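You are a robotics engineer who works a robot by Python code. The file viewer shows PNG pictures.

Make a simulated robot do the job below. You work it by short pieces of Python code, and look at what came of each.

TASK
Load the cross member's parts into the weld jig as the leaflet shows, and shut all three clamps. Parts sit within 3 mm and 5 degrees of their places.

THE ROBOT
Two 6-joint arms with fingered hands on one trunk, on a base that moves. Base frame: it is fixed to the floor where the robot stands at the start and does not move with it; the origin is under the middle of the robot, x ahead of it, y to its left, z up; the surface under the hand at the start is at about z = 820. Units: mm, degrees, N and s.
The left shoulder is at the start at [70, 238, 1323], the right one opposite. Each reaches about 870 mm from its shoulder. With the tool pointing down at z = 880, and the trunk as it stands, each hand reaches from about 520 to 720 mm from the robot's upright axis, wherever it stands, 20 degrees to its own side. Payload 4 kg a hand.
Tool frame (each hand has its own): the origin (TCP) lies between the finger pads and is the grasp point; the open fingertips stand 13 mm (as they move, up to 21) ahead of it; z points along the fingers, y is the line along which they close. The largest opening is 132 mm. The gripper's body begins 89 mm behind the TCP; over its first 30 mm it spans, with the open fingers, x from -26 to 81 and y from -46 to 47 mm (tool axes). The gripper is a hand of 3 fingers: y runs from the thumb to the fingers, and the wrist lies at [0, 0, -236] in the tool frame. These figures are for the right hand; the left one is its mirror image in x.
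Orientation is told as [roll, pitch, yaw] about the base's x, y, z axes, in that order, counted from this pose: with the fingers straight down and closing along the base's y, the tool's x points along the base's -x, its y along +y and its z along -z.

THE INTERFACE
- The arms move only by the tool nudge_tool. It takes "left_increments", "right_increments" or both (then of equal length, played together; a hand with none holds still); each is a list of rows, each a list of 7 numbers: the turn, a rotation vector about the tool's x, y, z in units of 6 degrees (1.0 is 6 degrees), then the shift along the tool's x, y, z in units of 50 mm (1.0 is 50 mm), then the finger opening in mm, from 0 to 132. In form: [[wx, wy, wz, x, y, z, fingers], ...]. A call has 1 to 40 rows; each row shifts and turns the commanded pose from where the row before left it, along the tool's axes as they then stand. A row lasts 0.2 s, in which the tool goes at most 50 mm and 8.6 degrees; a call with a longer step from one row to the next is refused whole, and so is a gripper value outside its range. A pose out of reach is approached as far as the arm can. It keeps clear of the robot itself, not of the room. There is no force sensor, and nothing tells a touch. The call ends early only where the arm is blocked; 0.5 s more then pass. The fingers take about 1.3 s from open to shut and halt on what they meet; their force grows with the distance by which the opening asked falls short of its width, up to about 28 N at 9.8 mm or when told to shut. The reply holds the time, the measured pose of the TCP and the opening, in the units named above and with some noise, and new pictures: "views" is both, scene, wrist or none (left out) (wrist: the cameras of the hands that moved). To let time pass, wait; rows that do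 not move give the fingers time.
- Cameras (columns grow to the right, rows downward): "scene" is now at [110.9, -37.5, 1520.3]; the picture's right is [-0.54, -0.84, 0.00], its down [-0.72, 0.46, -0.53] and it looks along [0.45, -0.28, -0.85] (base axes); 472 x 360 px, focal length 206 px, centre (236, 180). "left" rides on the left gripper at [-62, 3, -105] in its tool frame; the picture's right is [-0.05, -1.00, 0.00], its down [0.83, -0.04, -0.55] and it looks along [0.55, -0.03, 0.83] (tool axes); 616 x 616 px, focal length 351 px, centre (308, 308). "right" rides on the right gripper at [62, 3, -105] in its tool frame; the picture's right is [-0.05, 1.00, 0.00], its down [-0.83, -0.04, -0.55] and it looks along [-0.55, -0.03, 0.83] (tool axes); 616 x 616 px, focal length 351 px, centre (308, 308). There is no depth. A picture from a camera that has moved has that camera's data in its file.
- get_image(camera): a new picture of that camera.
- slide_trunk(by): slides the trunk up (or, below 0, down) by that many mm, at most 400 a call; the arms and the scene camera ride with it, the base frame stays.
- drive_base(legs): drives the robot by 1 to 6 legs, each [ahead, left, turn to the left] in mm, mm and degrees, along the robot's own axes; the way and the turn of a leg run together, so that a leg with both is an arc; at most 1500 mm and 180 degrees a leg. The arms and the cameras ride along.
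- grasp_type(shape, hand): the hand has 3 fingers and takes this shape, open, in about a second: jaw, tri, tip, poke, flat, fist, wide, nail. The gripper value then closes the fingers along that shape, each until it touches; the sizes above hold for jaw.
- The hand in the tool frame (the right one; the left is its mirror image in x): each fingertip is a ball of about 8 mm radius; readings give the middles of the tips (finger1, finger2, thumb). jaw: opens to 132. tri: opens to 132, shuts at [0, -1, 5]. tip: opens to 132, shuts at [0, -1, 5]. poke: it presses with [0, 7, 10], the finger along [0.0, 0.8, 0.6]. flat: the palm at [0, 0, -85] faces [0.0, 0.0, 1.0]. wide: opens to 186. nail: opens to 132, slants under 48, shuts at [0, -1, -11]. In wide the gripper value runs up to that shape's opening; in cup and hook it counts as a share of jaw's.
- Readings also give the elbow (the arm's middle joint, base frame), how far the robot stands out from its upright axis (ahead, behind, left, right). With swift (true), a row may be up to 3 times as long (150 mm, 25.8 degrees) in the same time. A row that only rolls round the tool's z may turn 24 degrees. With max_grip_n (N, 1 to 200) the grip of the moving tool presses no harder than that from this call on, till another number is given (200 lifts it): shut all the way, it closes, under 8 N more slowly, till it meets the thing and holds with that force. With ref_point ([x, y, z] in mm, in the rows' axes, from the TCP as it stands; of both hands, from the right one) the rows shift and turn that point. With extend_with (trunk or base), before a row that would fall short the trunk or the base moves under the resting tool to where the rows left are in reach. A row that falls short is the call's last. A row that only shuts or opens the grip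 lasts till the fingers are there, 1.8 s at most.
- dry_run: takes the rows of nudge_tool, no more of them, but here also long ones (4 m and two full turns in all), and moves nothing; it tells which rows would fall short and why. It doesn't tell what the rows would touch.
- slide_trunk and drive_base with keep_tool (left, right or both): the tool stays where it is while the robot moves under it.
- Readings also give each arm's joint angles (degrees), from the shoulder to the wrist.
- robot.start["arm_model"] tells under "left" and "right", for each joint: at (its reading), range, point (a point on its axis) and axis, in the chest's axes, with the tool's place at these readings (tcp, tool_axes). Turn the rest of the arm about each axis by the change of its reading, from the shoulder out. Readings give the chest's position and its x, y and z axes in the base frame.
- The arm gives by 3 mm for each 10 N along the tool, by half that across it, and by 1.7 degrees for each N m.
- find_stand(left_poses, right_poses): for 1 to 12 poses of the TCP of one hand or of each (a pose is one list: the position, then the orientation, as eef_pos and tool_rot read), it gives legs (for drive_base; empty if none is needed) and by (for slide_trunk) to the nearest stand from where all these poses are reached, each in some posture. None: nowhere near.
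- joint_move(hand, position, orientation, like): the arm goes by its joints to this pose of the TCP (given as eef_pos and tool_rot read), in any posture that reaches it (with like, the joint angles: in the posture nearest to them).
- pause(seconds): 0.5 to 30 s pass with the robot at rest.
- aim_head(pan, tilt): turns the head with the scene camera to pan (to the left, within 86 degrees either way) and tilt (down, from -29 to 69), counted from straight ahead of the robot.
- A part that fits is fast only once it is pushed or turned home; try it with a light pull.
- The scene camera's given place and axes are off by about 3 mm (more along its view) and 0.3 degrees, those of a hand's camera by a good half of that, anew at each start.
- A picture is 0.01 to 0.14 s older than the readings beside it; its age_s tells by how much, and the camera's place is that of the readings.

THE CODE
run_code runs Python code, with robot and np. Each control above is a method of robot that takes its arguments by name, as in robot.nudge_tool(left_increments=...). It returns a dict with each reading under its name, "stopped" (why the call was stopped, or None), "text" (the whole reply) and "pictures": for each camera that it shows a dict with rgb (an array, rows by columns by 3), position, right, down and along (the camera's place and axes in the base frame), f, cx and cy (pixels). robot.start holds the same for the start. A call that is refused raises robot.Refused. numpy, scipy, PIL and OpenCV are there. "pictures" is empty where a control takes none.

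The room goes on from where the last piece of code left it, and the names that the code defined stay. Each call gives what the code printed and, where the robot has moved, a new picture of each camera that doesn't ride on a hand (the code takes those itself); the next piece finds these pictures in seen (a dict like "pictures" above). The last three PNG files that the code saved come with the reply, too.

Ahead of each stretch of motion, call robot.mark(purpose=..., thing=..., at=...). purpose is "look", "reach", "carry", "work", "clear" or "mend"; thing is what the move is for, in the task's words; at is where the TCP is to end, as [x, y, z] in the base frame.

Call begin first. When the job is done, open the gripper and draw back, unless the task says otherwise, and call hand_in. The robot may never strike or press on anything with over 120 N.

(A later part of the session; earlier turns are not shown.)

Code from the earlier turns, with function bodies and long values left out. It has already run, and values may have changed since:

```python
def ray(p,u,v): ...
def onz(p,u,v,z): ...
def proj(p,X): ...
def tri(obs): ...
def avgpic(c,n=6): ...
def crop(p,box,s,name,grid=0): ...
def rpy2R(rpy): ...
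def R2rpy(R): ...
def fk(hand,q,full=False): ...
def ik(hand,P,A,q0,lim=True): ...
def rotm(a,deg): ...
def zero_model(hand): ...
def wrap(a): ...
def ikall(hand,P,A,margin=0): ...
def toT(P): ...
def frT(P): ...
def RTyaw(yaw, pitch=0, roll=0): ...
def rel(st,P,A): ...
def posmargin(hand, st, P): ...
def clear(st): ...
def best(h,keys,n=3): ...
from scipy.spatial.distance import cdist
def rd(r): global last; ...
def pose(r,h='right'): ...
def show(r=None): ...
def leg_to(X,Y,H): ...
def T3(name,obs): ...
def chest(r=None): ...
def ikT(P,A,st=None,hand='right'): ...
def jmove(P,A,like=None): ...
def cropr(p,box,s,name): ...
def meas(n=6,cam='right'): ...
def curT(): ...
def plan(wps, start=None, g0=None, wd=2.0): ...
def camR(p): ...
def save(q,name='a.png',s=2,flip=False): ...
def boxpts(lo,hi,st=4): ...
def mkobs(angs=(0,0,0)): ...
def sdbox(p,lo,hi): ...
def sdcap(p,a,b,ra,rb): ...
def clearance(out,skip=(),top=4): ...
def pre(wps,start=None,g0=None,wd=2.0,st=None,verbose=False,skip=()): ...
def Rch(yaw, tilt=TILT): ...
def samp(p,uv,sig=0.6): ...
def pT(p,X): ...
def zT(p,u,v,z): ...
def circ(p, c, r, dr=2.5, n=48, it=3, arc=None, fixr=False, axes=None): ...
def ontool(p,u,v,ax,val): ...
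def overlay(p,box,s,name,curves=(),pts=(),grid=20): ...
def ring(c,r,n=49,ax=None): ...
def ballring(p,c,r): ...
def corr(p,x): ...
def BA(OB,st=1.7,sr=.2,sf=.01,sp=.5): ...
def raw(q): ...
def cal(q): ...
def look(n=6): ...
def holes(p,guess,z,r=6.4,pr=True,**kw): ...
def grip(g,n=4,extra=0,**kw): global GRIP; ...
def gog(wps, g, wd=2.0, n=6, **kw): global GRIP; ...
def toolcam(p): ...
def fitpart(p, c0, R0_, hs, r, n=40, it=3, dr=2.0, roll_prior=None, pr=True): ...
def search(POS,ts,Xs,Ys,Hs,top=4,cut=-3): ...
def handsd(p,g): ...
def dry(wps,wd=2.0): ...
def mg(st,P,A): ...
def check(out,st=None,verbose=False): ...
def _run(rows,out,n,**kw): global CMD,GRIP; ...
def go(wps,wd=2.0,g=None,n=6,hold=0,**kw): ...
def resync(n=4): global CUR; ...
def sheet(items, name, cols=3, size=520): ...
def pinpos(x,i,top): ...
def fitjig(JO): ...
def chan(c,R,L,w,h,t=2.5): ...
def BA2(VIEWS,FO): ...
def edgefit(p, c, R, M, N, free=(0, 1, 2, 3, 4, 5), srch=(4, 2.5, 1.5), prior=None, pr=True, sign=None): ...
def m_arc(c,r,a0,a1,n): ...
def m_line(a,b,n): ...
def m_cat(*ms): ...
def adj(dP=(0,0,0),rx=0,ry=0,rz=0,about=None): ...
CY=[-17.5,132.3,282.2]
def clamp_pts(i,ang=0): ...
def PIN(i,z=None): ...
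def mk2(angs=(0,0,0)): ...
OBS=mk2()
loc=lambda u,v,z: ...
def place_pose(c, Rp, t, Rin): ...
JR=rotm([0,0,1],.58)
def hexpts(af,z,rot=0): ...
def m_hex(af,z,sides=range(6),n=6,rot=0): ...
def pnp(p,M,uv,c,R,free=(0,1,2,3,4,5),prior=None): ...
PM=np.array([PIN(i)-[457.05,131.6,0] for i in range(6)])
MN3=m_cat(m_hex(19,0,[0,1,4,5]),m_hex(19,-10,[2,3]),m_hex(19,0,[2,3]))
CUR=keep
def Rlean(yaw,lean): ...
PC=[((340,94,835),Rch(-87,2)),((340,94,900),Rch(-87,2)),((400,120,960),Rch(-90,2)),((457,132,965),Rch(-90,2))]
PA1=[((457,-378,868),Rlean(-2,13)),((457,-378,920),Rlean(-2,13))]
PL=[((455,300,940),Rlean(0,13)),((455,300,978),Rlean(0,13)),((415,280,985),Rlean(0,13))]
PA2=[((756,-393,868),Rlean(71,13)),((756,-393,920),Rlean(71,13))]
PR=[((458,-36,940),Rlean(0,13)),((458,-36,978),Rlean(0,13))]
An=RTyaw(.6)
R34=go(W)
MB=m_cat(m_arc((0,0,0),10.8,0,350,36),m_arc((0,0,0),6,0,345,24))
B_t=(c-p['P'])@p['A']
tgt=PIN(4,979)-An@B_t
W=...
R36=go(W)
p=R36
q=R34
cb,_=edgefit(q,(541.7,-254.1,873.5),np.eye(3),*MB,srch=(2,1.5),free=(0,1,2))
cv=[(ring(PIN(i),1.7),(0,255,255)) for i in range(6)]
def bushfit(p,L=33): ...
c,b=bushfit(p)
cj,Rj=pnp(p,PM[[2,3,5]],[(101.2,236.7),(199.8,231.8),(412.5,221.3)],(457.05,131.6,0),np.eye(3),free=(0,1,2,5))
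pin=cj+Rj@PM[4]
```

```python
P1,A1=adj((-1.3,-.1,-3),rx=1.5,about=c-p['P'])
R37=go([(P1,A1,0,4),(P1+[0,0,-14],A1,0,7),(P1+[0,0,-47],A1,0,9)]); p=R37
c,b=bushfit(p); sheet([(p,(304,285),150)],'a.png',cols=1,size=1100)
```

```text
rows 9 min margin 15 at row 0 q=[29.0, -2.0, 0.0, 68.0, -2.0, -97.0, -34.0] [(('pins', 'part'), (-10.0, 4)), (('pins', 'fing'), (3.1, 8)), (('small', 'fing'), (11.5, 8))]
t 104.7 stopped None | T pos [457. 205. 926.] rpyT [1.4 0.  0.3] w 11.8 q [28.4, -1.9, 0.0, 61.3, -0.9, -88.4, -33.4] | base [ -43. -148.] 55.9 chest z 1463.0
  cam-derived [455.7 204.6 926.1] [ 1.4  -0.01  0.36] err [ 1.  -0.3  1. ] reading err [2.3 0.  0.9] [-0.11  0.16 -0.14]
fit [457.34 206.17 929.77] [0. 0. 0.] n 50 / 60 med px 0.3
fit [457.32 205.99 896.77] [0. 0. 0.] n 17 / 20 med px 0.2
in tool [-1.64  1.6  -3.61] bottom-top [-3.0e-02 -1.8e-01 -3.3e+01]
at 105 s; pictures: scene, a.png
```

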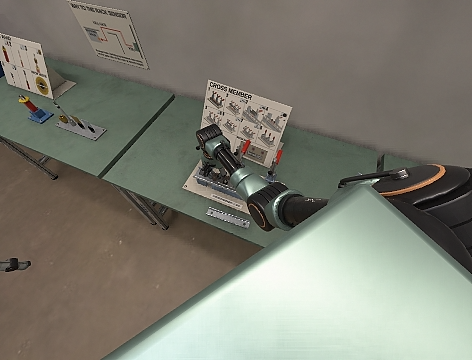

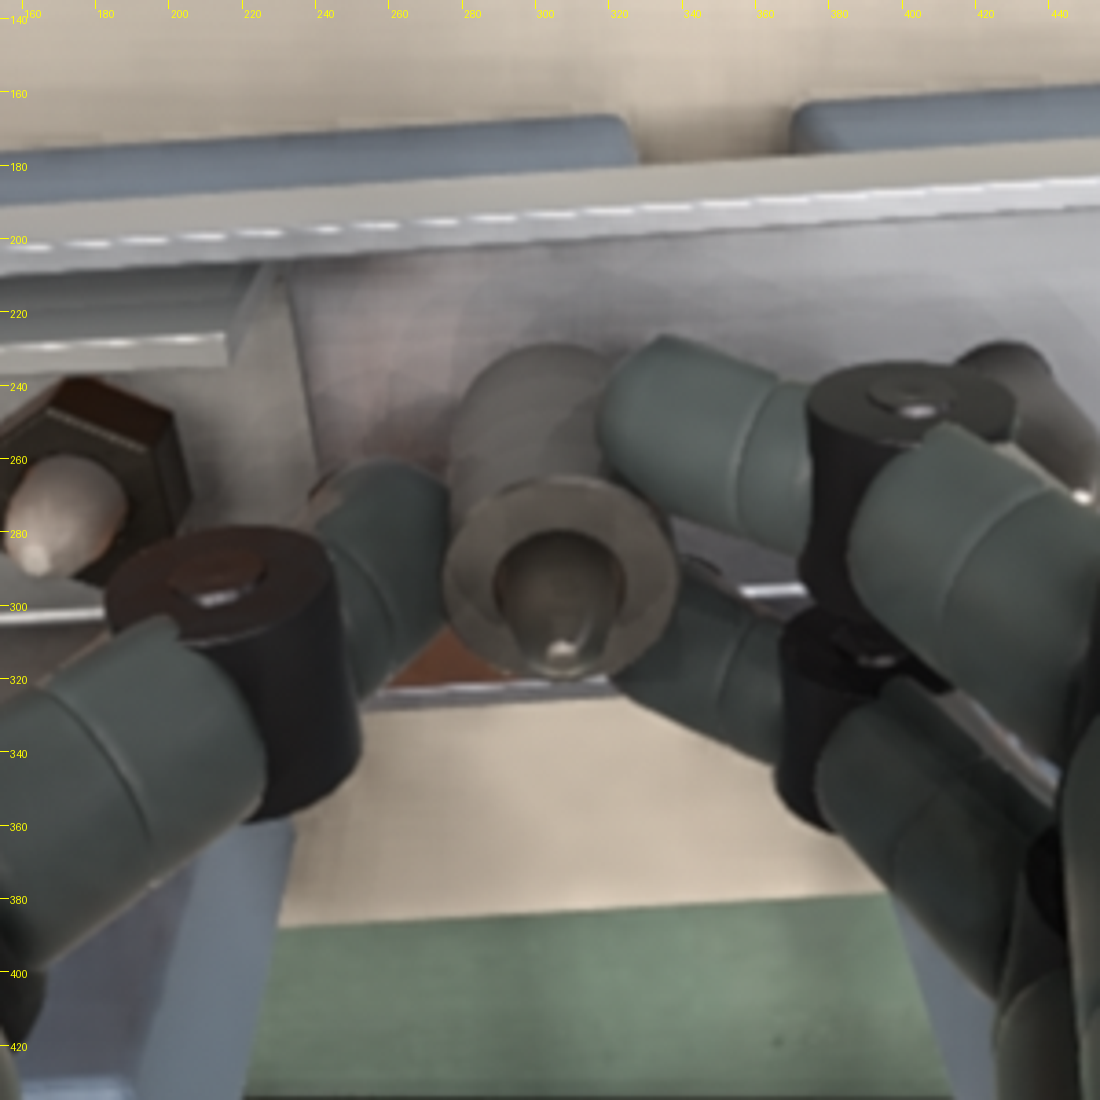

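```python
HELD=None
W=[(CUR[0]+[0,0,34],An,28,14),((420,165,965),An,30),((420,-75,945),An,34),((520,-215,892),An,36),((541,-303.3,887),An,36,30)]
o=pre(W,g0=28,verbose=True); print(robot.dry_run(right_increments=plan(W,g0=28)[0])['text'][:200])
```

```text
[455. 205. 929.] [ 1. -0.  0.] [ 29.  -2.   0.  61.  -1. -89. -33.] 15
[455. 205. 939.] [ 1. -0.  0.] [ 29.  -2.   0.  63.  -1. -91. -33.] 15
[453. 202. 952.] [ 0. -0.  1.] [ 28.  -2.   0.  66.  -2. -94. -33.] 15
[440. 186. 961.] [ 0. -0.  1.] [ 24.  -3.   0.  74.  -3. -98. -34.] 14
[424. 154. 963.] [0. 0. 1.] [  18.   -2.    0.   84.   -2. -101.  -34.] 14
[420. 114. 961.] [0. 0. 1.] [  11.    0.    0.   92.    0. -103.  -34.] 12
[420.  73. 957.] [0. 0. 1.] [   5.    5.    0.   99.    5. -104.  -34.] 11
[420.  31. 954.] [0. 0. 1.] [  -1.   10.    0.  105.   11. -103.  -32.] 12
[420. -10. 950.] [0. 0. 1.] [  -8.   17.    0.  110.   17. -101.  -29.] 14
[421. -51. 946.] [0. 0. 1.] [-15.  25.   0. 113.  24. -96. -25.] 19
[432. -88. 939.] [0. 0. 1.] [-21.  34.   0. 114.  32. -89. -21.] 26
[ 453. -121.  928.] [0. 0. 1.] [-26.  43.   0. 111.  39. -80. -20.] 33
[ 476. -153.  915.] [0. 0. 1.] [-30.  50.   0. 107.  45. -72. -21.] 36
[ 499. -185.  903.] [0. 0. 1.] [-33.  56.   0. 102.  50. -64. -24.] 33
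[ 517. -217.  894.] [0. 0. 1.] [-37.  60.   0.  97.  55. -57. -27.] 29
[ 527. -246.  890.] [0. 0. 1.] [-41.  64.   0.  95.  60. -51. -29.] 25
[ 534. -275.  889.] [0. 0. 1.] [-47.  68.   0.  92.  66. -44. -31.] 19
[ 539. -296.  887.] [0. 0. 1.] [-50.  71.   0.  90.  71. -39. -34.] 16
[ 541. -303.  887.] [0. 0. 1.] [-52.  72.   0.  89.  72. -38. -35.] 14
rows 19 min margin 11 at row 6 q=[5.0, 5.0, 0.0, 99.0, 5.0, -104.0, -34.0] [(('rack', 'fing'), (4.3, 16)), (('pins', 'fing'), (7.7, 3)), (('small', 'fing'), (11.7, 0)), (('clampL', 'palm'), (24.5, 1))]
every row is in reach
right fingertips at the last pose, as now bent (base frame): [[387.0, -462.0, 879.0], [410.0, -471.0, 879.0], [388.0, -493.0, 880.0]]
at 105 s; pictures: scene
```

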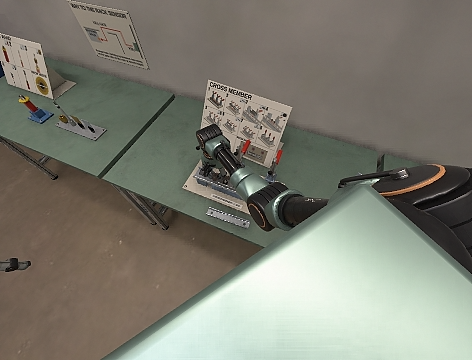

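```python
robot.mark(purpose='clear',thing='first sleeve',at=frT(CUR[0]+[0,0,34]).tolist())
keep=CUR; R38=_run([[0,0,0,0,0,0,28]],None,4); CUR=keep; c,b=bushfit(R38)
robot.mark(purpose='reach',thing='second sleeve',at=frT([541,-303.8,870]).tolist())
W=[(CUR[0]+[0,0,34],An,28,14),((420,165,965),An,30),((420,-75,945),An,34),((520,-215,898),An,36),((541,-303.8,892),An,36,30)]
R39=go(W); p=R39; save(p)
c,_=edgefit(p,p['P']+p['A']@[-1,1,18.5],np.eye(3),*MB,srch=(6,4,2,1.5),free=(0,1,2)); t=(c-p['P'])@p['A']; print('in tool',t.round(2))
```

```text
t 105.9 stopped None | T pos [454.6 205.4 925.4] rpyT [1.4 0.1 0.3] w 26.5 q [28.3, -2.0, 0.0, 61.4, -0.9, -88.4, -33.4] | base [ -43. -148.] 55.9 chest z 1463.4
fit [457.05 205.25 926.29] [0. 0. 0.] n 48 / 60 med px 0.52
fit [456.99 205.01 893.29] [0. 0. 0.] n 18 / 20 med px 0.21
in tool [-3.5   0.88 -0.14] bottom-top [ -0.06  -0.24 -33.  ]
rows 19 min margin 11 at row 6 q=[5.0, 5.0, 0.0, 99.0, 5.0, -104.0, -34.0] [(('pins', 'fing'), (7.7, 3)), (('rack', 'fing'), (9.4, 16)), (('small', 'fing'), (11.7, 0))]
t 110.7 stopped None | T pos [ 540.2 -303.8  889.4] rpyT [0.3 0.1 0.4] w 34.0 q [-54.5, 74.3, 0.0, 90.7, 73.7, -35.3, -33.4] | base [ -43. -148.] 55.9 chest z 1462.1
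  cam-derived [ 540.7 -302.7  888.8] [ 0.34 -0.02  0.42] err [-0.3  1.1 -3.2] reading err [-0.8 -0.  -2.6] [ 0.34 -0.02 -0.18]
fit [ 542.89 -302.63  870.68] [0. 0. 0.] n 51 / 60 med px 0.35
in tool [-2.23 -0.05 18.09]
at 111 s; pictures: scene, a.png
```

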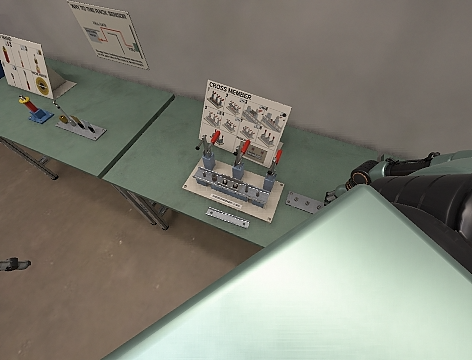

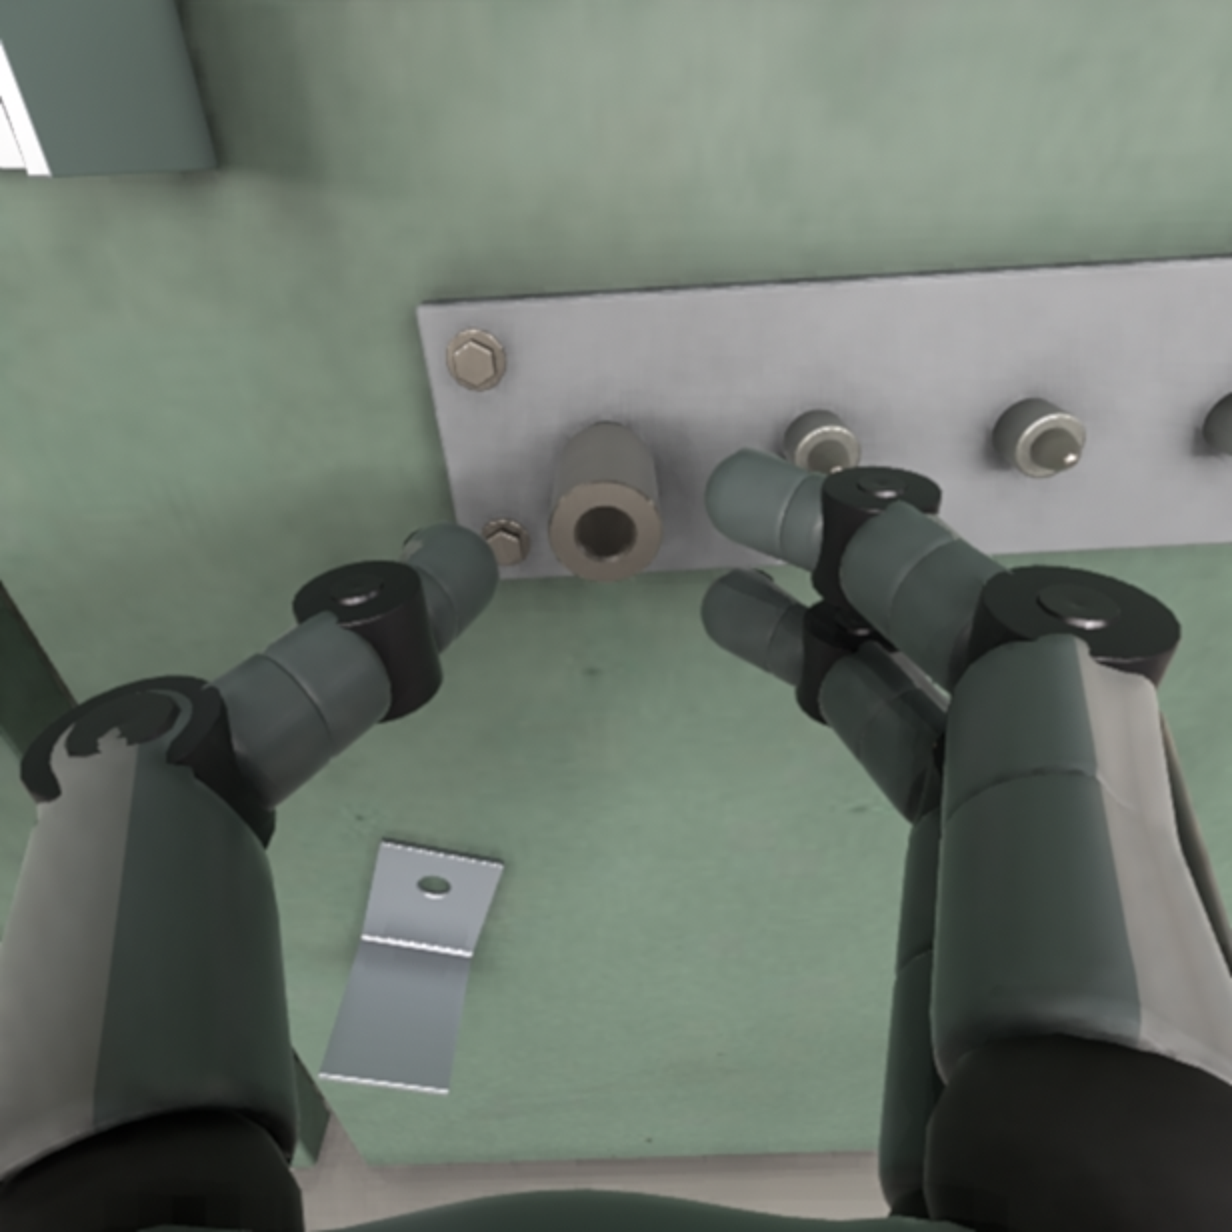

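```python
R40=go([(CUR[0]+CUR[1]@[-1.1,-1.6,21.6],An,32,10)],g=0,max_grip_n=14); p=R40; print(p['tips'].tolist())
c,b=bushfit(p)
sheet([(p,(304,275),80,[ring(c,10.8),ring(c,6),ring(b,10.8)])],'a.png',cols=1,size=700)
```

```text
rows 5 min margin 14 at row 0 q=[-52.0, 72.0, 0.0, 90.0, 73.0, -37.0, -35.0] [(('rack', 'fing'), (6.4, 4)), (('rack', 'palm'), (80.5, 4)), (('rack', 'cam'), (91.9, 4))]
t 113.5 stopped None | T pos [ 541.9 -303.6  867.4] rpyT [-0.2 -0.   0.9] w 11.8 q [-45.2, 64.0, 0.0, 86.0, 67.5, -43.2, -39.8] | base [ -43. -148.] 55.9 chest z 1462.1
  cam-derived [ 541.1 -305.4  868.1] [-0.07 -0.07  0.95] err [-0.5 -0.7  0.6] reading err [ 0.4  1.1 -0.1] [-0.07 -0.07  0.35]
[[11.6, 16.9, 5.5], [-12.2, 12.8, 4.6], [0.1, -14.3, 4.2]]
fit [ 540.42 -302.81  874.29] [0. 0. 0.] n 55 / 60 med px 0.35
fit [ 540.13 -303.78  841.29] [0. 0. 0.] n 14 / 20 med px 0.58
in tool [ 0.58  2.62 -6.18] bottom-top [ -0.29  -0.98 -33.  ]
at 114 s; pictures: scene, a.png
```

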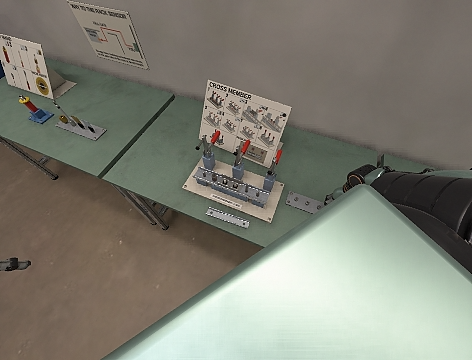

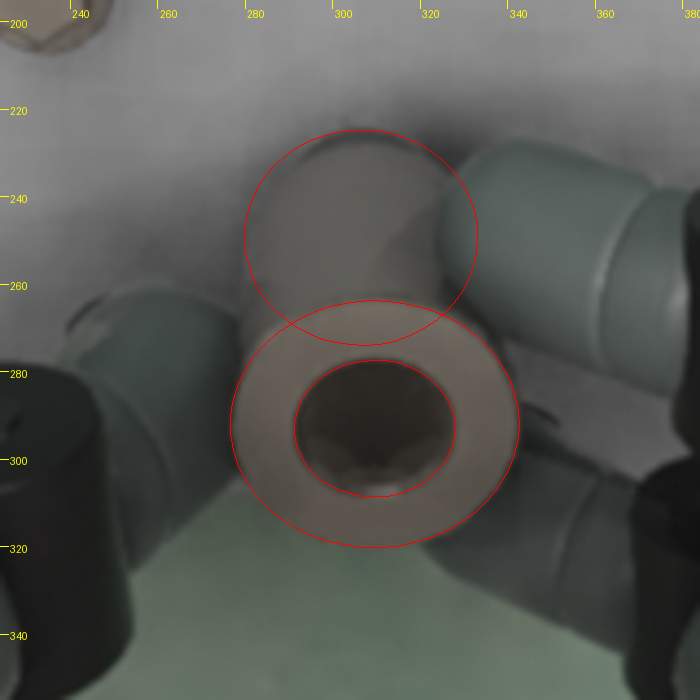

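```python
B_t=np.array([-.3,2.3,-4.6]); HELD=(B_t,p['A'].T,((-11,-11,-33),(11,11,0)),13)
OBS['rack']=np.vstack([ring((540.8,y,850),2,5) for y in (-152.8,-202.8,-252.8)])
A1=rotm([1,0,0],1.5)@An
tgt=PIN(1,979.5)-A1@B_t; print(tgt)
robot.mark(purpose='carry',thing='second sleeve',at=frT(tgt-[0,0,51]).tolist())
W=[(CUR[0]+[0,0,17],None,0,8),(CUR[0]+[0,14,29],An,0,16),((490,-175,920),An,0),((424,-75,962),A1,0),((424,25,977),A1,0),(tgt+[-10,-8,3],A1,0,25),(tgt,A1,0,10)]
R41=go(W); p=R41; print(p['tips'].tolist()); save(p)
c,b=bushfit(p)
cv=[(ring(PIN(i),1.7),(0,255,255)) for i in range(6)]
sheet([(p,pT(p,PIN(0)),24,cv),(p,pT(p,PIN(2)),24,cv),(p,pT(p,PIN(3)),24,cv),(p,(306,260),65,[ring(c,10.8),ring(b,10.8)])],'b.png',cols=4,size=400)
```

```text
[457.53330681  54.41818772 974.84129039]
rows 17 min margin 10 at row 13 q=[1.0, 14.0, 0.0, 106.0, 15.0, -105.0, -30.0] [(('pins', 'part'), (5.3, 16)), (('clampR', 'palm'), (13.3, 14)), (('rack', 'part'), (22.1, 4))]
t 117.8 stopped None | T pos [458.8  54.4 975.2] rpyT [ 1.4 -0.2  0.8] w 10.0 q [5.3, 13.8, 0.0, 100.8, 14.9, -104.3, -31.9] | base [ -43. -148.] 55.9 chest z 1462.1
  cam-derived [458.7  54.  975.7] [ 1.37 -0.21  0.74] err [ 1.2 -0.4  0.9] reading err [ 1.3 -0.1  0.4] [-0.13 -0.19  0.14]
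[[12.2, 16.2, 5.3], [-12.0, 10.9, 4.4], [0.1, -14.3, 4.2]]
fit [458.37  56.78 981.22] [0. 0. 0.] n 49 / 60 med px 0.22
fit [459.08  56.63 948.22] [0. 0. 0.] n 20 / 20 med px 0.16
in tool [ 0.29  2.92 -5.45] bottom-top [  0.7   -0.15 -33.  ]
at 118 s; pictures: scene, a.png, b.png
```

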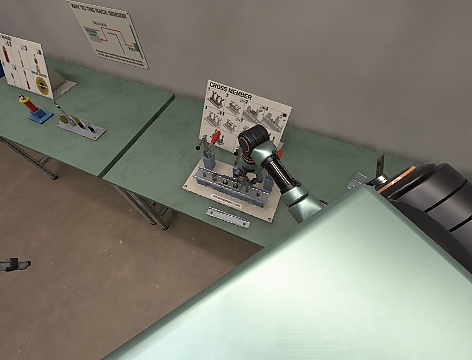

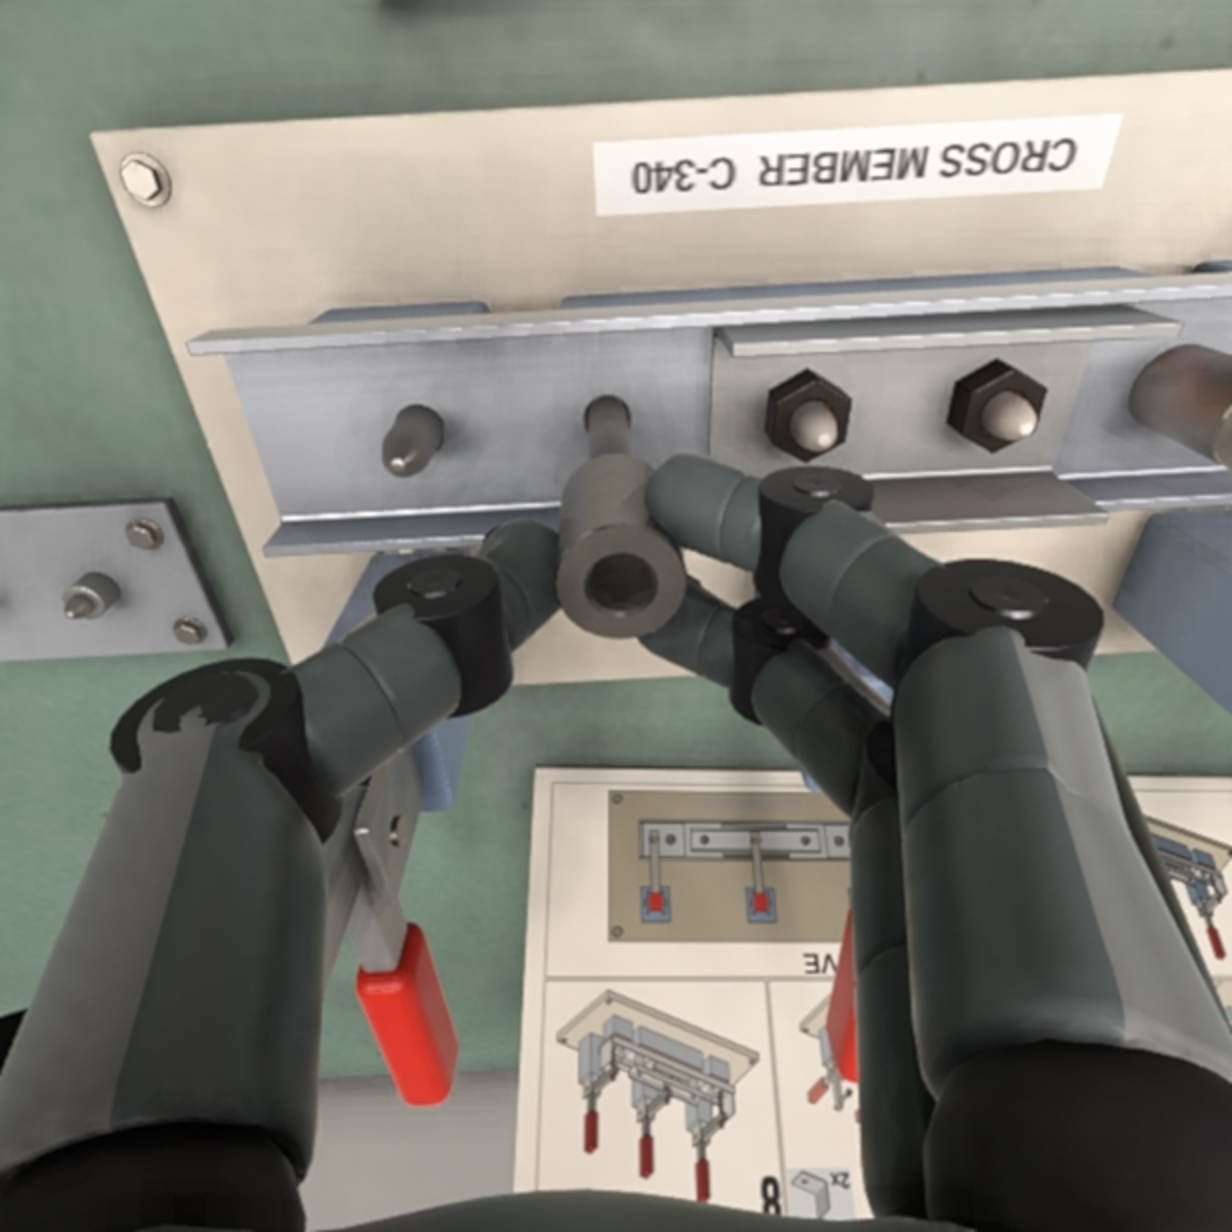

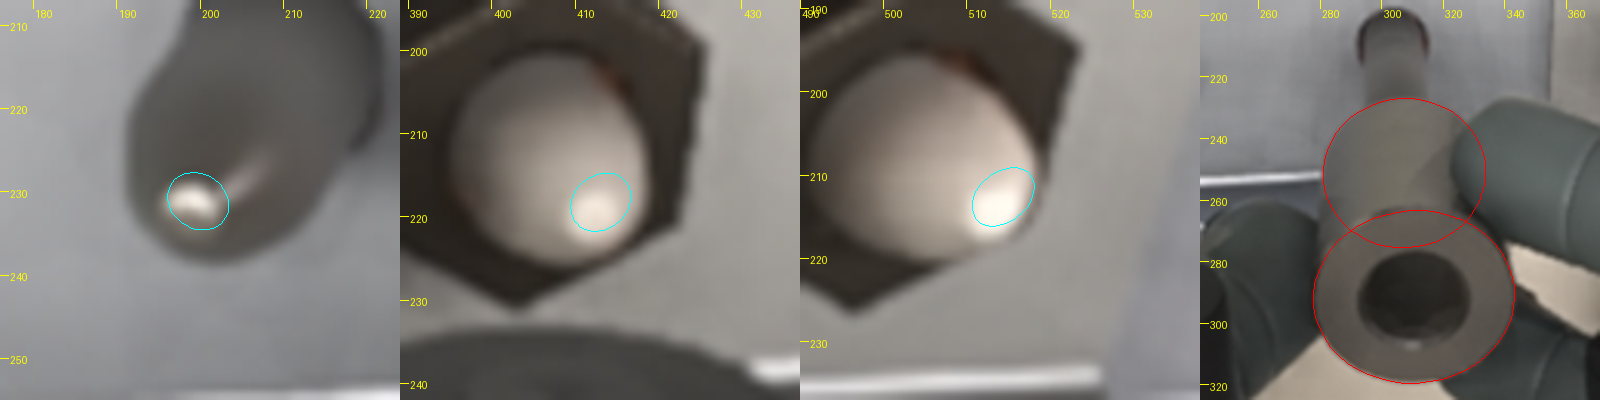

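```python
cj,Rj=pnp(p,PM[[0,2,3]],[(199,231.6),(412.3,219.3),(513.4,214.4)],(457.05,131.6,0),np.eye(3),free=(0,1,2,5))
pin=cj+Rj@PM[1]; d=pin-(c+b)/2; print(pin,d)
P1,A1=adj((d[0],d[1],-3),ry=.6,rx=.2,about=(c+b)/2-p['P'])
R42=go([(P1,A1,0,4),(P1+[0,0,-14],A1,0,7),(P1+[0,0,-48],A1,0,9)]); p=R42
c,b=bushfit(p); sheet([(p,(304,285),150)],'a.png',cols=1,size=1100)
```

```text
pnp [4.5766e+02 1.3125e+02 1.7000e-01] [ 0.   0.  -0.2] res 0.2
[458.1103707   56.24296274 941.37230517] [ -0.61439454  -0.46174444 -23.34660252]
rows 9 min margin 11 at row 0 q=[6.0, 14.0, 0.0, 100.0, 15.0, -104.0, -32.0] [(('pins', 'part'), (-10.9, 3)), (('pins', 'fing'), (3.0, 7)), (('small', 'fing'), (5.3, 8))]
t 119.9 stopped None | T pos [458.8  53.6 924.9] rpyT [1.5 0.4 0.8] w 10.1 q [4.4, 12.4, 0.0, 92.5, 13.7, -95.7, -34.0] | base [ -43. -148.] 55.9 chest z 1462.1
  cam-derived [458.6  53.  923.3] [1.59 0.55 0.72] err [ 1.  -0.9 -0.8] reading err [ 1.2 -0.2  0.8] [-0.04  0.1   0.01]
fit [458.81  55.65 928.66] [0. 0. 0.] n 48 / 60 med px 0.44
fit [458.72  55.5  895.66] [0. 0. 0.] n 19 / 20 med px 0.27
in tool [-0.17  2.84 -5.25] bottom-top [ -0.09  -0.15 -33.  ]
at 120 s; pictures: scene, a.png
```

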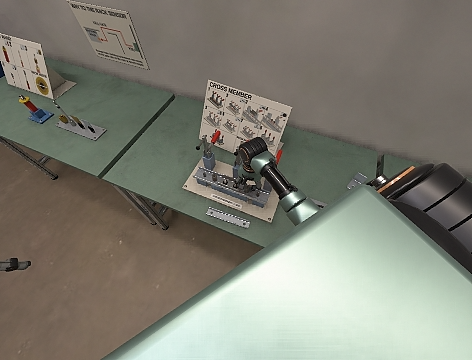

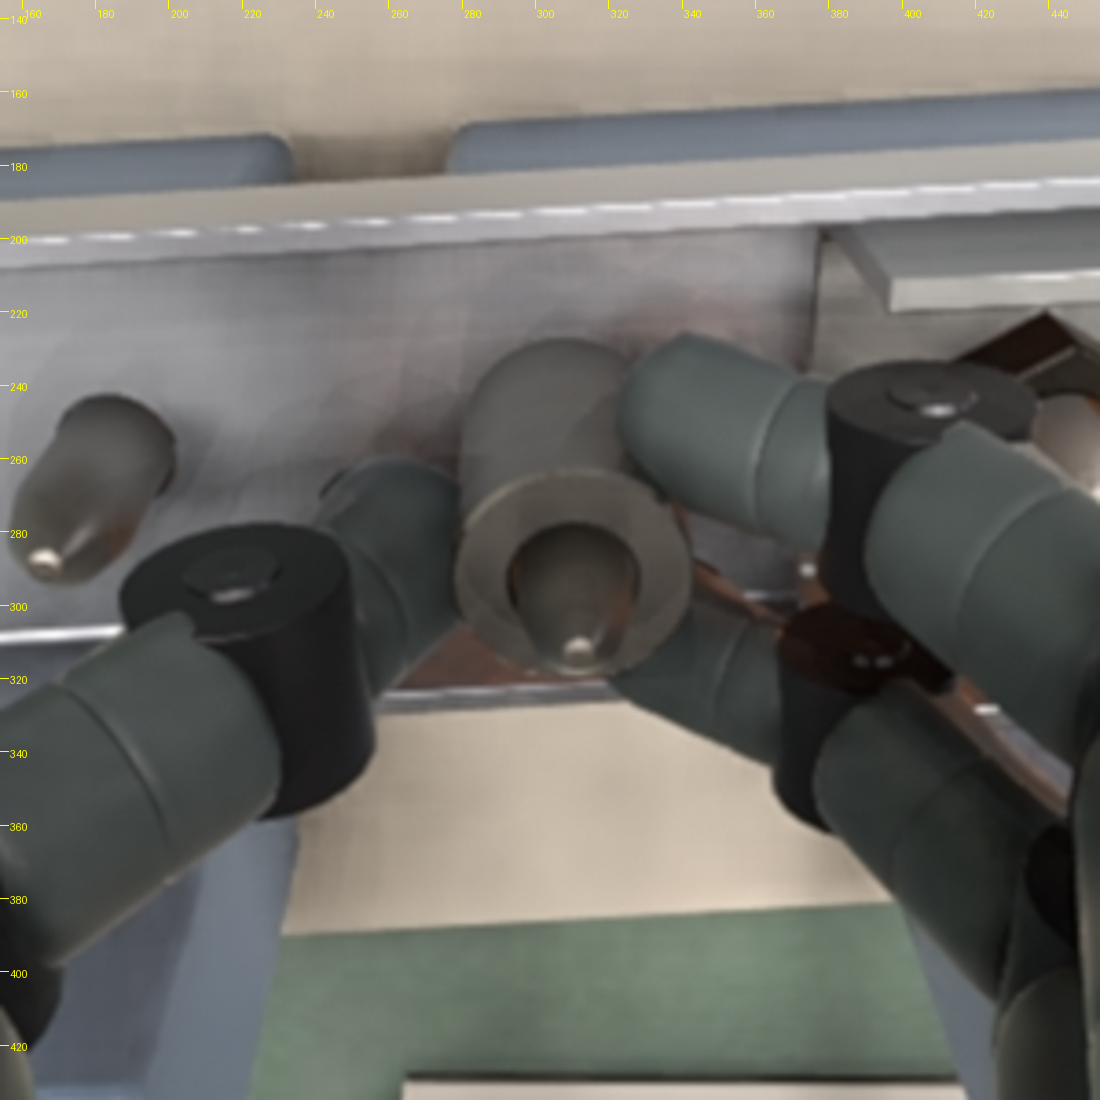

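```python
def vm(st,P,A):
    Wp=np.asarray(P,float)-236*A[:,2]; h=np.radians(st[:,2]); ch,sh=np.cos(h),np.sin(h)
    dx=Wp[0]-st[:,0]; dy=Wp[1]-st[:,1]
    x=dx*ch+dy*sh-68; y=-(-dx*sh+dy*ch)-237.5; z=Wp[2]-1322.5-st[:,3]
    tz=np.c_[A[0,2]*ch+A[1,2]*sh,-(-A[0,2]*sh+A[1,2]*ch),0*h+A[2,2]]
    d=np.sqrt(x*x+y*y+z*z); c=(d*d-321.9**2-316.9**2)/(2*321.9*316.9)
    q4=np.degrees(np.arccos(np.clip(c,-1,1)))+10.78; a=np.radians(q4)
    wx=30-30*np.cos(a)+315.5*np.sin(a); wz=-320.5-30*np.sin(a)-315.5*np.cos(a); s=y/(-wz); q2=np.arcsin(np.clip(s,-1,1))
    q1=np.arctan2(x,-z)-np.arctan2(wx,-wz*np.cos(q2))
    ux=np.sin(a); uy=np.cos(a)*np.sin(q2); uz=-np.cos(a)*np.cos(q2)
    f=np.c_[ux*np.cos(q1)-uz*np.sin(q1),uy,ux*np.sin(q1)+uz*np.cos(q1)]
    q6=np.degrees(np.arccos(np.clip((f*tz).sum(1),-1,1)))
    m=np.minimum.reduce([(np.degrees(q2)+9.5)*1.5,80-np.degrees(q2),144-q4,q4-20,115-q6,q6-12,np.degrees(q1)+66])
    return np.where((abs(c)>1)|(abs(s)>1),-99,m)
PIV=lambda i:np.array([544.5-(CY[i]-132)*.0101,CY[i],961.])
def clamp_pose(i,th,lean=-18,r=100):
    D=JR@rotm([0,1,0],-th); return PIV(i)+D@[r,0,0],D@Rlean(0,lean)
def cposes(i,lean=-18): 
    P0,A0=clamp_pose(i,3,lean); P9,A9=clamp_pose(i,90,lean)
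    return [(P0-A0[:,2]*50,A0)]+[clamp_pose(i,t,lean) for t in (3,30,60,90)]+[(P9-A9[:,2]*30,A9)]
G=np.array(np.meshgrid(np.arange(-260,241,20),np.arange(-300,321,20),np.arange(12,69,4),[41,91,141],indexing='ij')).reshape(4,-1).T.astype(float); G=G[clear(G)]
GR={'cap':PC,'a1':PA1,'L':PL,'a2':PA2,'R':PR,'cR':cposes(0),'cM':cposes(1),'cL':cposes(2)}
MM={k:np.min([vm(G,*x) for x in v],0) for k,v in GR.items()}
def dp(seq,mm,ts,start):
    Wt=np.array([1,1,5.,1]); prevP=np.array([start],float); cost=np.zeros(1); back=[]; sets=[]
    for g in seq:
        C=G[(MM[g]>=mm)&np.isin(G[:,3],ts)]
        if not len(C): return print('none',g)
        if len(C)>2500: C=C[np.argsort(np.linalg.norm((C-start)*Wt,axis=1))[:2500]]
        D=cdist(prevP*Wt,C*Wt); D=D+(D>0)*120+cost[:,None]; back.append(D.argmin(0)); cost=D.min(0); prevP=C; sets.append(C)
    i=cost.argmin(); path=[]
    for C,b in zip(sets[::-1],back[::-1]): path.append(C[i]); i=b[i]
    print(mm,round(cost.min()),[(g,*map(int,p)) for g,p in zip(seq,path[::-1])])
st0=[-43,-148,56,141]
for mm in (5,9):
  for seq in (['cap','a1','L','a2','R','cR','cM','cL'],['cap','a2','R','a1','L','cL','cM','cR'],['cap','a1','R','a2','L','cL','cM','cR'],['cap','a1','R','a2','L','cR','cM','cL']):
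    dp(seq,mm,[141],st0); dp(seq,mm,[41,91,141],st0)
```

```text
5 1333 [('cap', -180, -120, 44, 141), ('a1', -180, -120, 44, 141), ('L', -120, -100, 56, 141), ('a2', 40, -140, 56, 141), ('R', 0, -80, 60, 141), ('cR', 0, -80, 60, 141), ('cM', -20, 0, 64, 141), ('cL', -40, 40, 68, 141)]
5 1292 [('cap', -180, -120, 44, 141), ('a1', -180, -120, 44, 141), ('L', -120, -100, 56, 141), ('a2', 20, -100, 48, 91), ('R', 20, -100, 48, 91), ('cR', -20, -60, 56, 91), ('cM', -40, -20, 64, 91), ('cL', -60, 20, 68, 91)]
5 1238 [('cap', -40, -140, 60, 141), ('a2', 40, -140, 52, 141), ('R', 40, -140, 52, 141), ('a1', 0, -160, 40, 141), ('L', -40, 40, 68, 141), ('cL', -40, 40, 68, 141), ('cM', -40, 0, 60, 141), ('cR', -40, -20, 56, 141)]
5 1230 [('cap', -40, -140, 60, 141), ('a2', 0, -160, 52, 91), ('R', 0, -160, 52, 91), ('a1', 0, -160, 40, 141), ('L', -40, 40, 68, 141), ('cL', -40, 40, 68, 141), ('cM', -40, 0, 60, 141), ('cR', -40, -20, 56, 141)]
5 1224 [('cap', -40, -140, 60, 141), ('a1', 0, -160, 40, 141), ('R', 40, -140, 52, 141), ('a2', 40, -140, 52, 141), ('L', -40, 40, 68, 141), ('cL', -40, 40, 68, 141), ('cM', -40, 0, 60, 141), ('cR', -40, -20, 56, 141)]
5 1215 [('cap', -40, -140, 60, 141), ('a1', 0, -160, 40, 141), ('R', 20, -100, 48, 91), ('a2', 20, -100, 48, 91), ('L', -40, 40, 68, 141), ('cL', -40, 40, 68, 141), ('cM', -40, 0, 60, 141), ('cR', -40, -20, 56, 141)]
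5 1177 [('cap', -40, -140, 60, 141), ('a1', 0, -220, 48, 141), ('R', 20, -200, 56, 141), ('a2', 20, -200, 56, 141), ('L', -60, -100, 64, 141), ('cR', -60, -100, 64, 141), ('cM', -60, -60, 64, 141), ('cL', -40, 40, 68, 141)]
5 1142 [('cap', -60, -160, 60, 141), ('a1', -40, -220, 48, 141), ('R', -20, -200, 56, 91), ('a2', -20, -200, 56, 91), ('L', -60, -140, 64, 91), ('cR', -60, -140, 64, 91), ('cM', -60, -100, 64, 91), ('cL', -60, 0, 68, 41)]
9 1418 [('cap', -200, 80, 44, 141), ('a1', -200, 80, 44, 141), ('L', -200, 80, 44, 141), ('a2', 60, -100, 48, 141), ('R', 0, -40, 56, 141), ('cR', 0, -40, 56, 141), ('cM', -20, 20, 64, 141), ('cL', -40, 60, 68, 141)]
9 1417 [('cap', -220, -80, 44, 141), ('a1', -220, -80, 44, 141), ('L', -160, -100, 56, 91), ('a2', -20, -140, 48, 41), ('R', -40, -100, 60, 91), ('cR', -40, -100, 60, 91), ('cM', -60, -20, 64, 91), ('cL', -60, 40, 68, 91)]
9 1304 [('cap', -40, -160, 64, 141), ('a2', 20, -200, 56, 141), ('R', 20, -200, 56, 141), ('a1', -20, -200, 44, 141), ('L', -40, 60, 68, 141), ('cL', -40, 60, 68, 141), ('cM', -40, 40, 64, 141), ('cR', -40, -20, 56, 141)]
9 1304 [('cap', -40, -160, 64, 141), ('a2', 20, -200, 56, 141), ('R', 20, -200, 56, 141), ('a1', -20, -200, 44, 141), ('L', -40, 60, 68, 141), ('cL', -40, 60, 68, 141), ('cM', -40, 40, 64, 141), ('cR', -40, -20, 56, 141)]
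9 1291 [('cap', -60, -140, 60, 141), ('a1', -20, -200, 44, 141), ('R', 40, -160, 56, 141), ('a2', 40, -160, 56, 141), ('L', -40, 60, 68, 141), ('cL', -40, 60, 68, 141), ('cM', -40, 40, 64, 141), ('cR', -40, -20, 56, 141)]
9 1291 [('cap', -60, -140, 60, 141), ('a1', -20, -200, 44, 141), ('R', 40, -160, 56, 141), ('a2', 40, -160, 56, 141), ('L', -40, 60, 68, 141), ('cL', -40, 60, 68, 141), ('cM', -40, 40, 64, 141), ('cR', -40, -20, 56, 141)]
9 1241 [('cap', -60, -140, 60, 141), ('a1', -20, -200, 44, 141), ('R', 20, -200, 56, 141), ('a2', 20, -200, 56, 141), ('L', -80, -100, 64, 141), ('cR', -80, -100, 64, 141), ('cM', -60, -40, 64, 141), ('cL', -40, 60, 68, 141)]
9 1233 [('cap', -60, -140, 60, 141), ('a1', -20, -200, 44, 141), ('R', 20, -200, 56, 141), ('a2', 20, -200, 56, 141), ('L', -80, -100, 64, 141), ('cR', -80, -100, 64, 141), ('cM', -60, 0, 64, 91), ('cL', -60, 40, 68, 91)]
at 120 s; pictures: none, as the robot has not moved
```

```python
Gf=np.array(np.meshgrid(np.arange(-240,-120,5),np.arange(-40,141,5),np.arange(36,54,1),[141],indexing='ij')).reshape(4,-1).T.astype(float)
TR=[((400,-200,930),Rlean(0,13)),((415,-50,975),Rlean(0,13)),((410,130,985),Rlean(0,13))]
m=np.min([vm(Gf,*x) for x in PC+PA1+PL+TR],0); i=np.argsort(-m)[:4]; print(Gf[i],m[i].round(1)); stC=Gf[i[0]]
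print([round(mg(stC,*x)) for x in PC+PA1+PL+TR])
HELD=None
robot.mark(purpose='clear',thing='second sleeve',at=frT(CUR[0]+[0,0,38]).tolist())
keep=CUR; R43=_run([[0,0,0,0,0,0,24]],None,4); CUR=keep; c,b=bushfit(R43)
R44=go([(CUR[0]+[0,0,38],None,24,16)]); save(R44)
```

```text
[[-215.   60.   40.  141.]
 [-215.   70.   39.  141.]
 [-210.   70.   39.  141.]
 [-215.   65.   39.  141.]] [7.5 7.1 6.9 6.9]
[31, 25, 18, 23, 12, 14, 7, 11, 8, 8, 32, 21]
t 121.1 stopped None | T pos [456.9  53.2 924.5] rpyT [1.6 0.6 0.8] w 23.0 q [4.3, 12.3, 0.0, 92.6, 13.7, -95.7, -34.0] | base [ -43. -148.] 55.9 chest z 1462.1
fit [457.96  56.37 925.81] [0. 0. 0.] n 46 / 60 med px 0.44
fit [458.04  56.08 892.81] [0. 0. 0.] n 18 / 20 med px 0.21
in tool [-1.27  2.59 -1.47] bottom-top [  0.08  -0.29 -33.  ]
rows 5 min margin 13 at row 4 q=[5.0, 14.0, 0.0, 98.0, 15.0, -102.0, -32.0] [(('small', 'fing'), (3.2, 0)), (('pins', 'fing'), (7.3, 1)), (('clampR', 'palm'), (13.9, 0))]
t 122.4 stopped None | T pos [456.4  52.8 961.9] rpyT [1.7 0.5 0.8] w 22.4 q [4.8, 13.8, 0.0, 98.8, 15.4, -102.1, -32.2] | base [ -43. -148.] 55.9 chest z 1462.1
  cam-derived [458.2  51.9 961.2] [1.59 0.41 0.81] err [ 0.1 -1.6 -0.9] reading err [-1.7 -0.8 -0.2] [ 0.02 -0.06  0.06]
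at 122 s; pictures: scene, a.png
```

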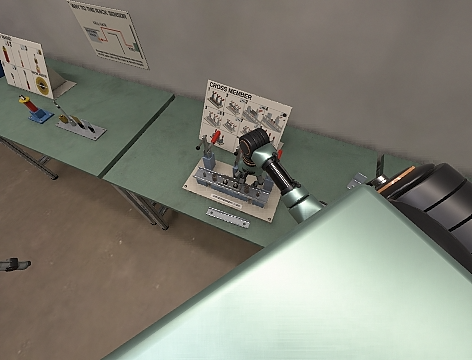

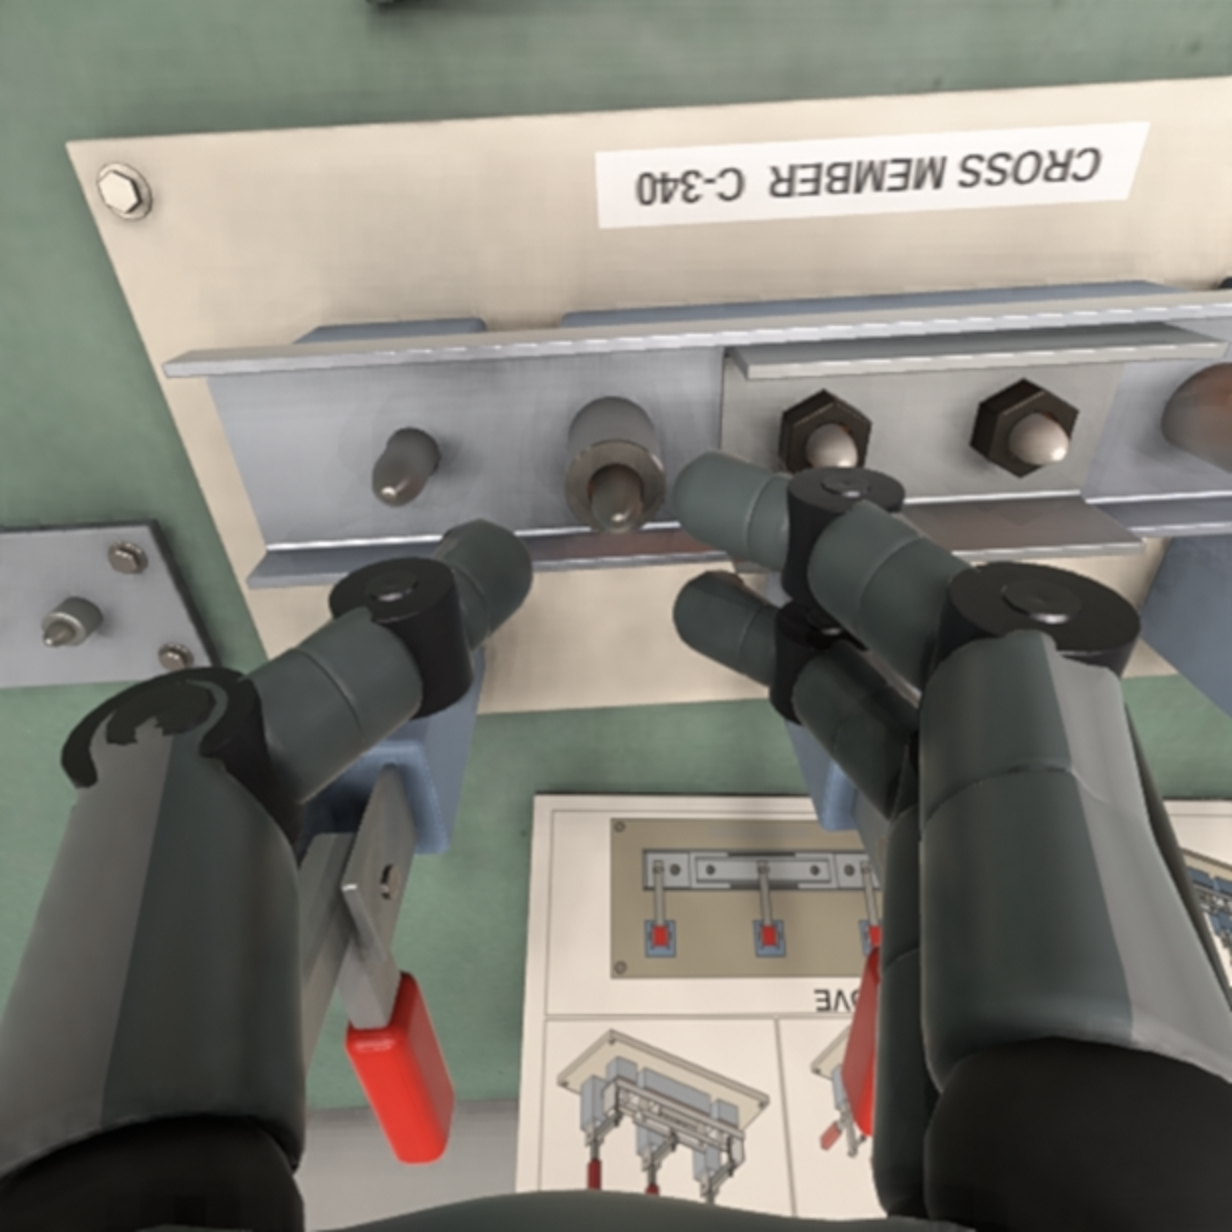

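```python
robot.mark(purpose='reach',thing='top channel',at=frT([340.2,93.6,836]).tolist())
l=leg_to(-212,62,40); print(l)
rd(robot.drive_base(legs=[l])); show()
R45=resync(); save(R45,'b.png',1.5)
Ac=Rch(-86.7,1)
R46=go([((340.2,93.6,868),Ac,54)]); save(R46)
```

```text
[43.070601164300804, 267.01306676713705, -15.899999999999999]
t 124.9 stopped None | T pos [323.  119.9 962.9] rpyT [  1.6   0.4 -15.1] w 22.4 q [4.9, 13.7, 0.0, 98.7, 15.4, -102.1, -32.3] | base [-213.   59.] 40.5 chest z 1462.6
rows 11 min margin 14 at row 0 q=[5.0, 14.0, 0.0, 98.0, 15.0, -101.0, -30.0] [(('small', 'fing'), (31.9, 10)), (('pins', 'fing'), (53.7, 10)), (('small', 'palm'), (56.3, 10))]
t 127.5 stopped None | T pos [341.6  92.7 866.3] rpyT [  0.8   0.2 -86.8] w 51.5 q [4.9, 13.9, 0.0, 81.0, 13.6, -85.3, 34.8] | base [-213.   59.] 40.4 chest z 1462.7
  cam-derived [342.   92.8 868.1] [  0.79   0.18 -86.73] err [ 1.8 -0.8  0.1] reading err [ 1.4 -0.9 -1.7] [ 0.17  0.22 -0.02]
at 127 s; pictures: scene, b.png, a.png
```

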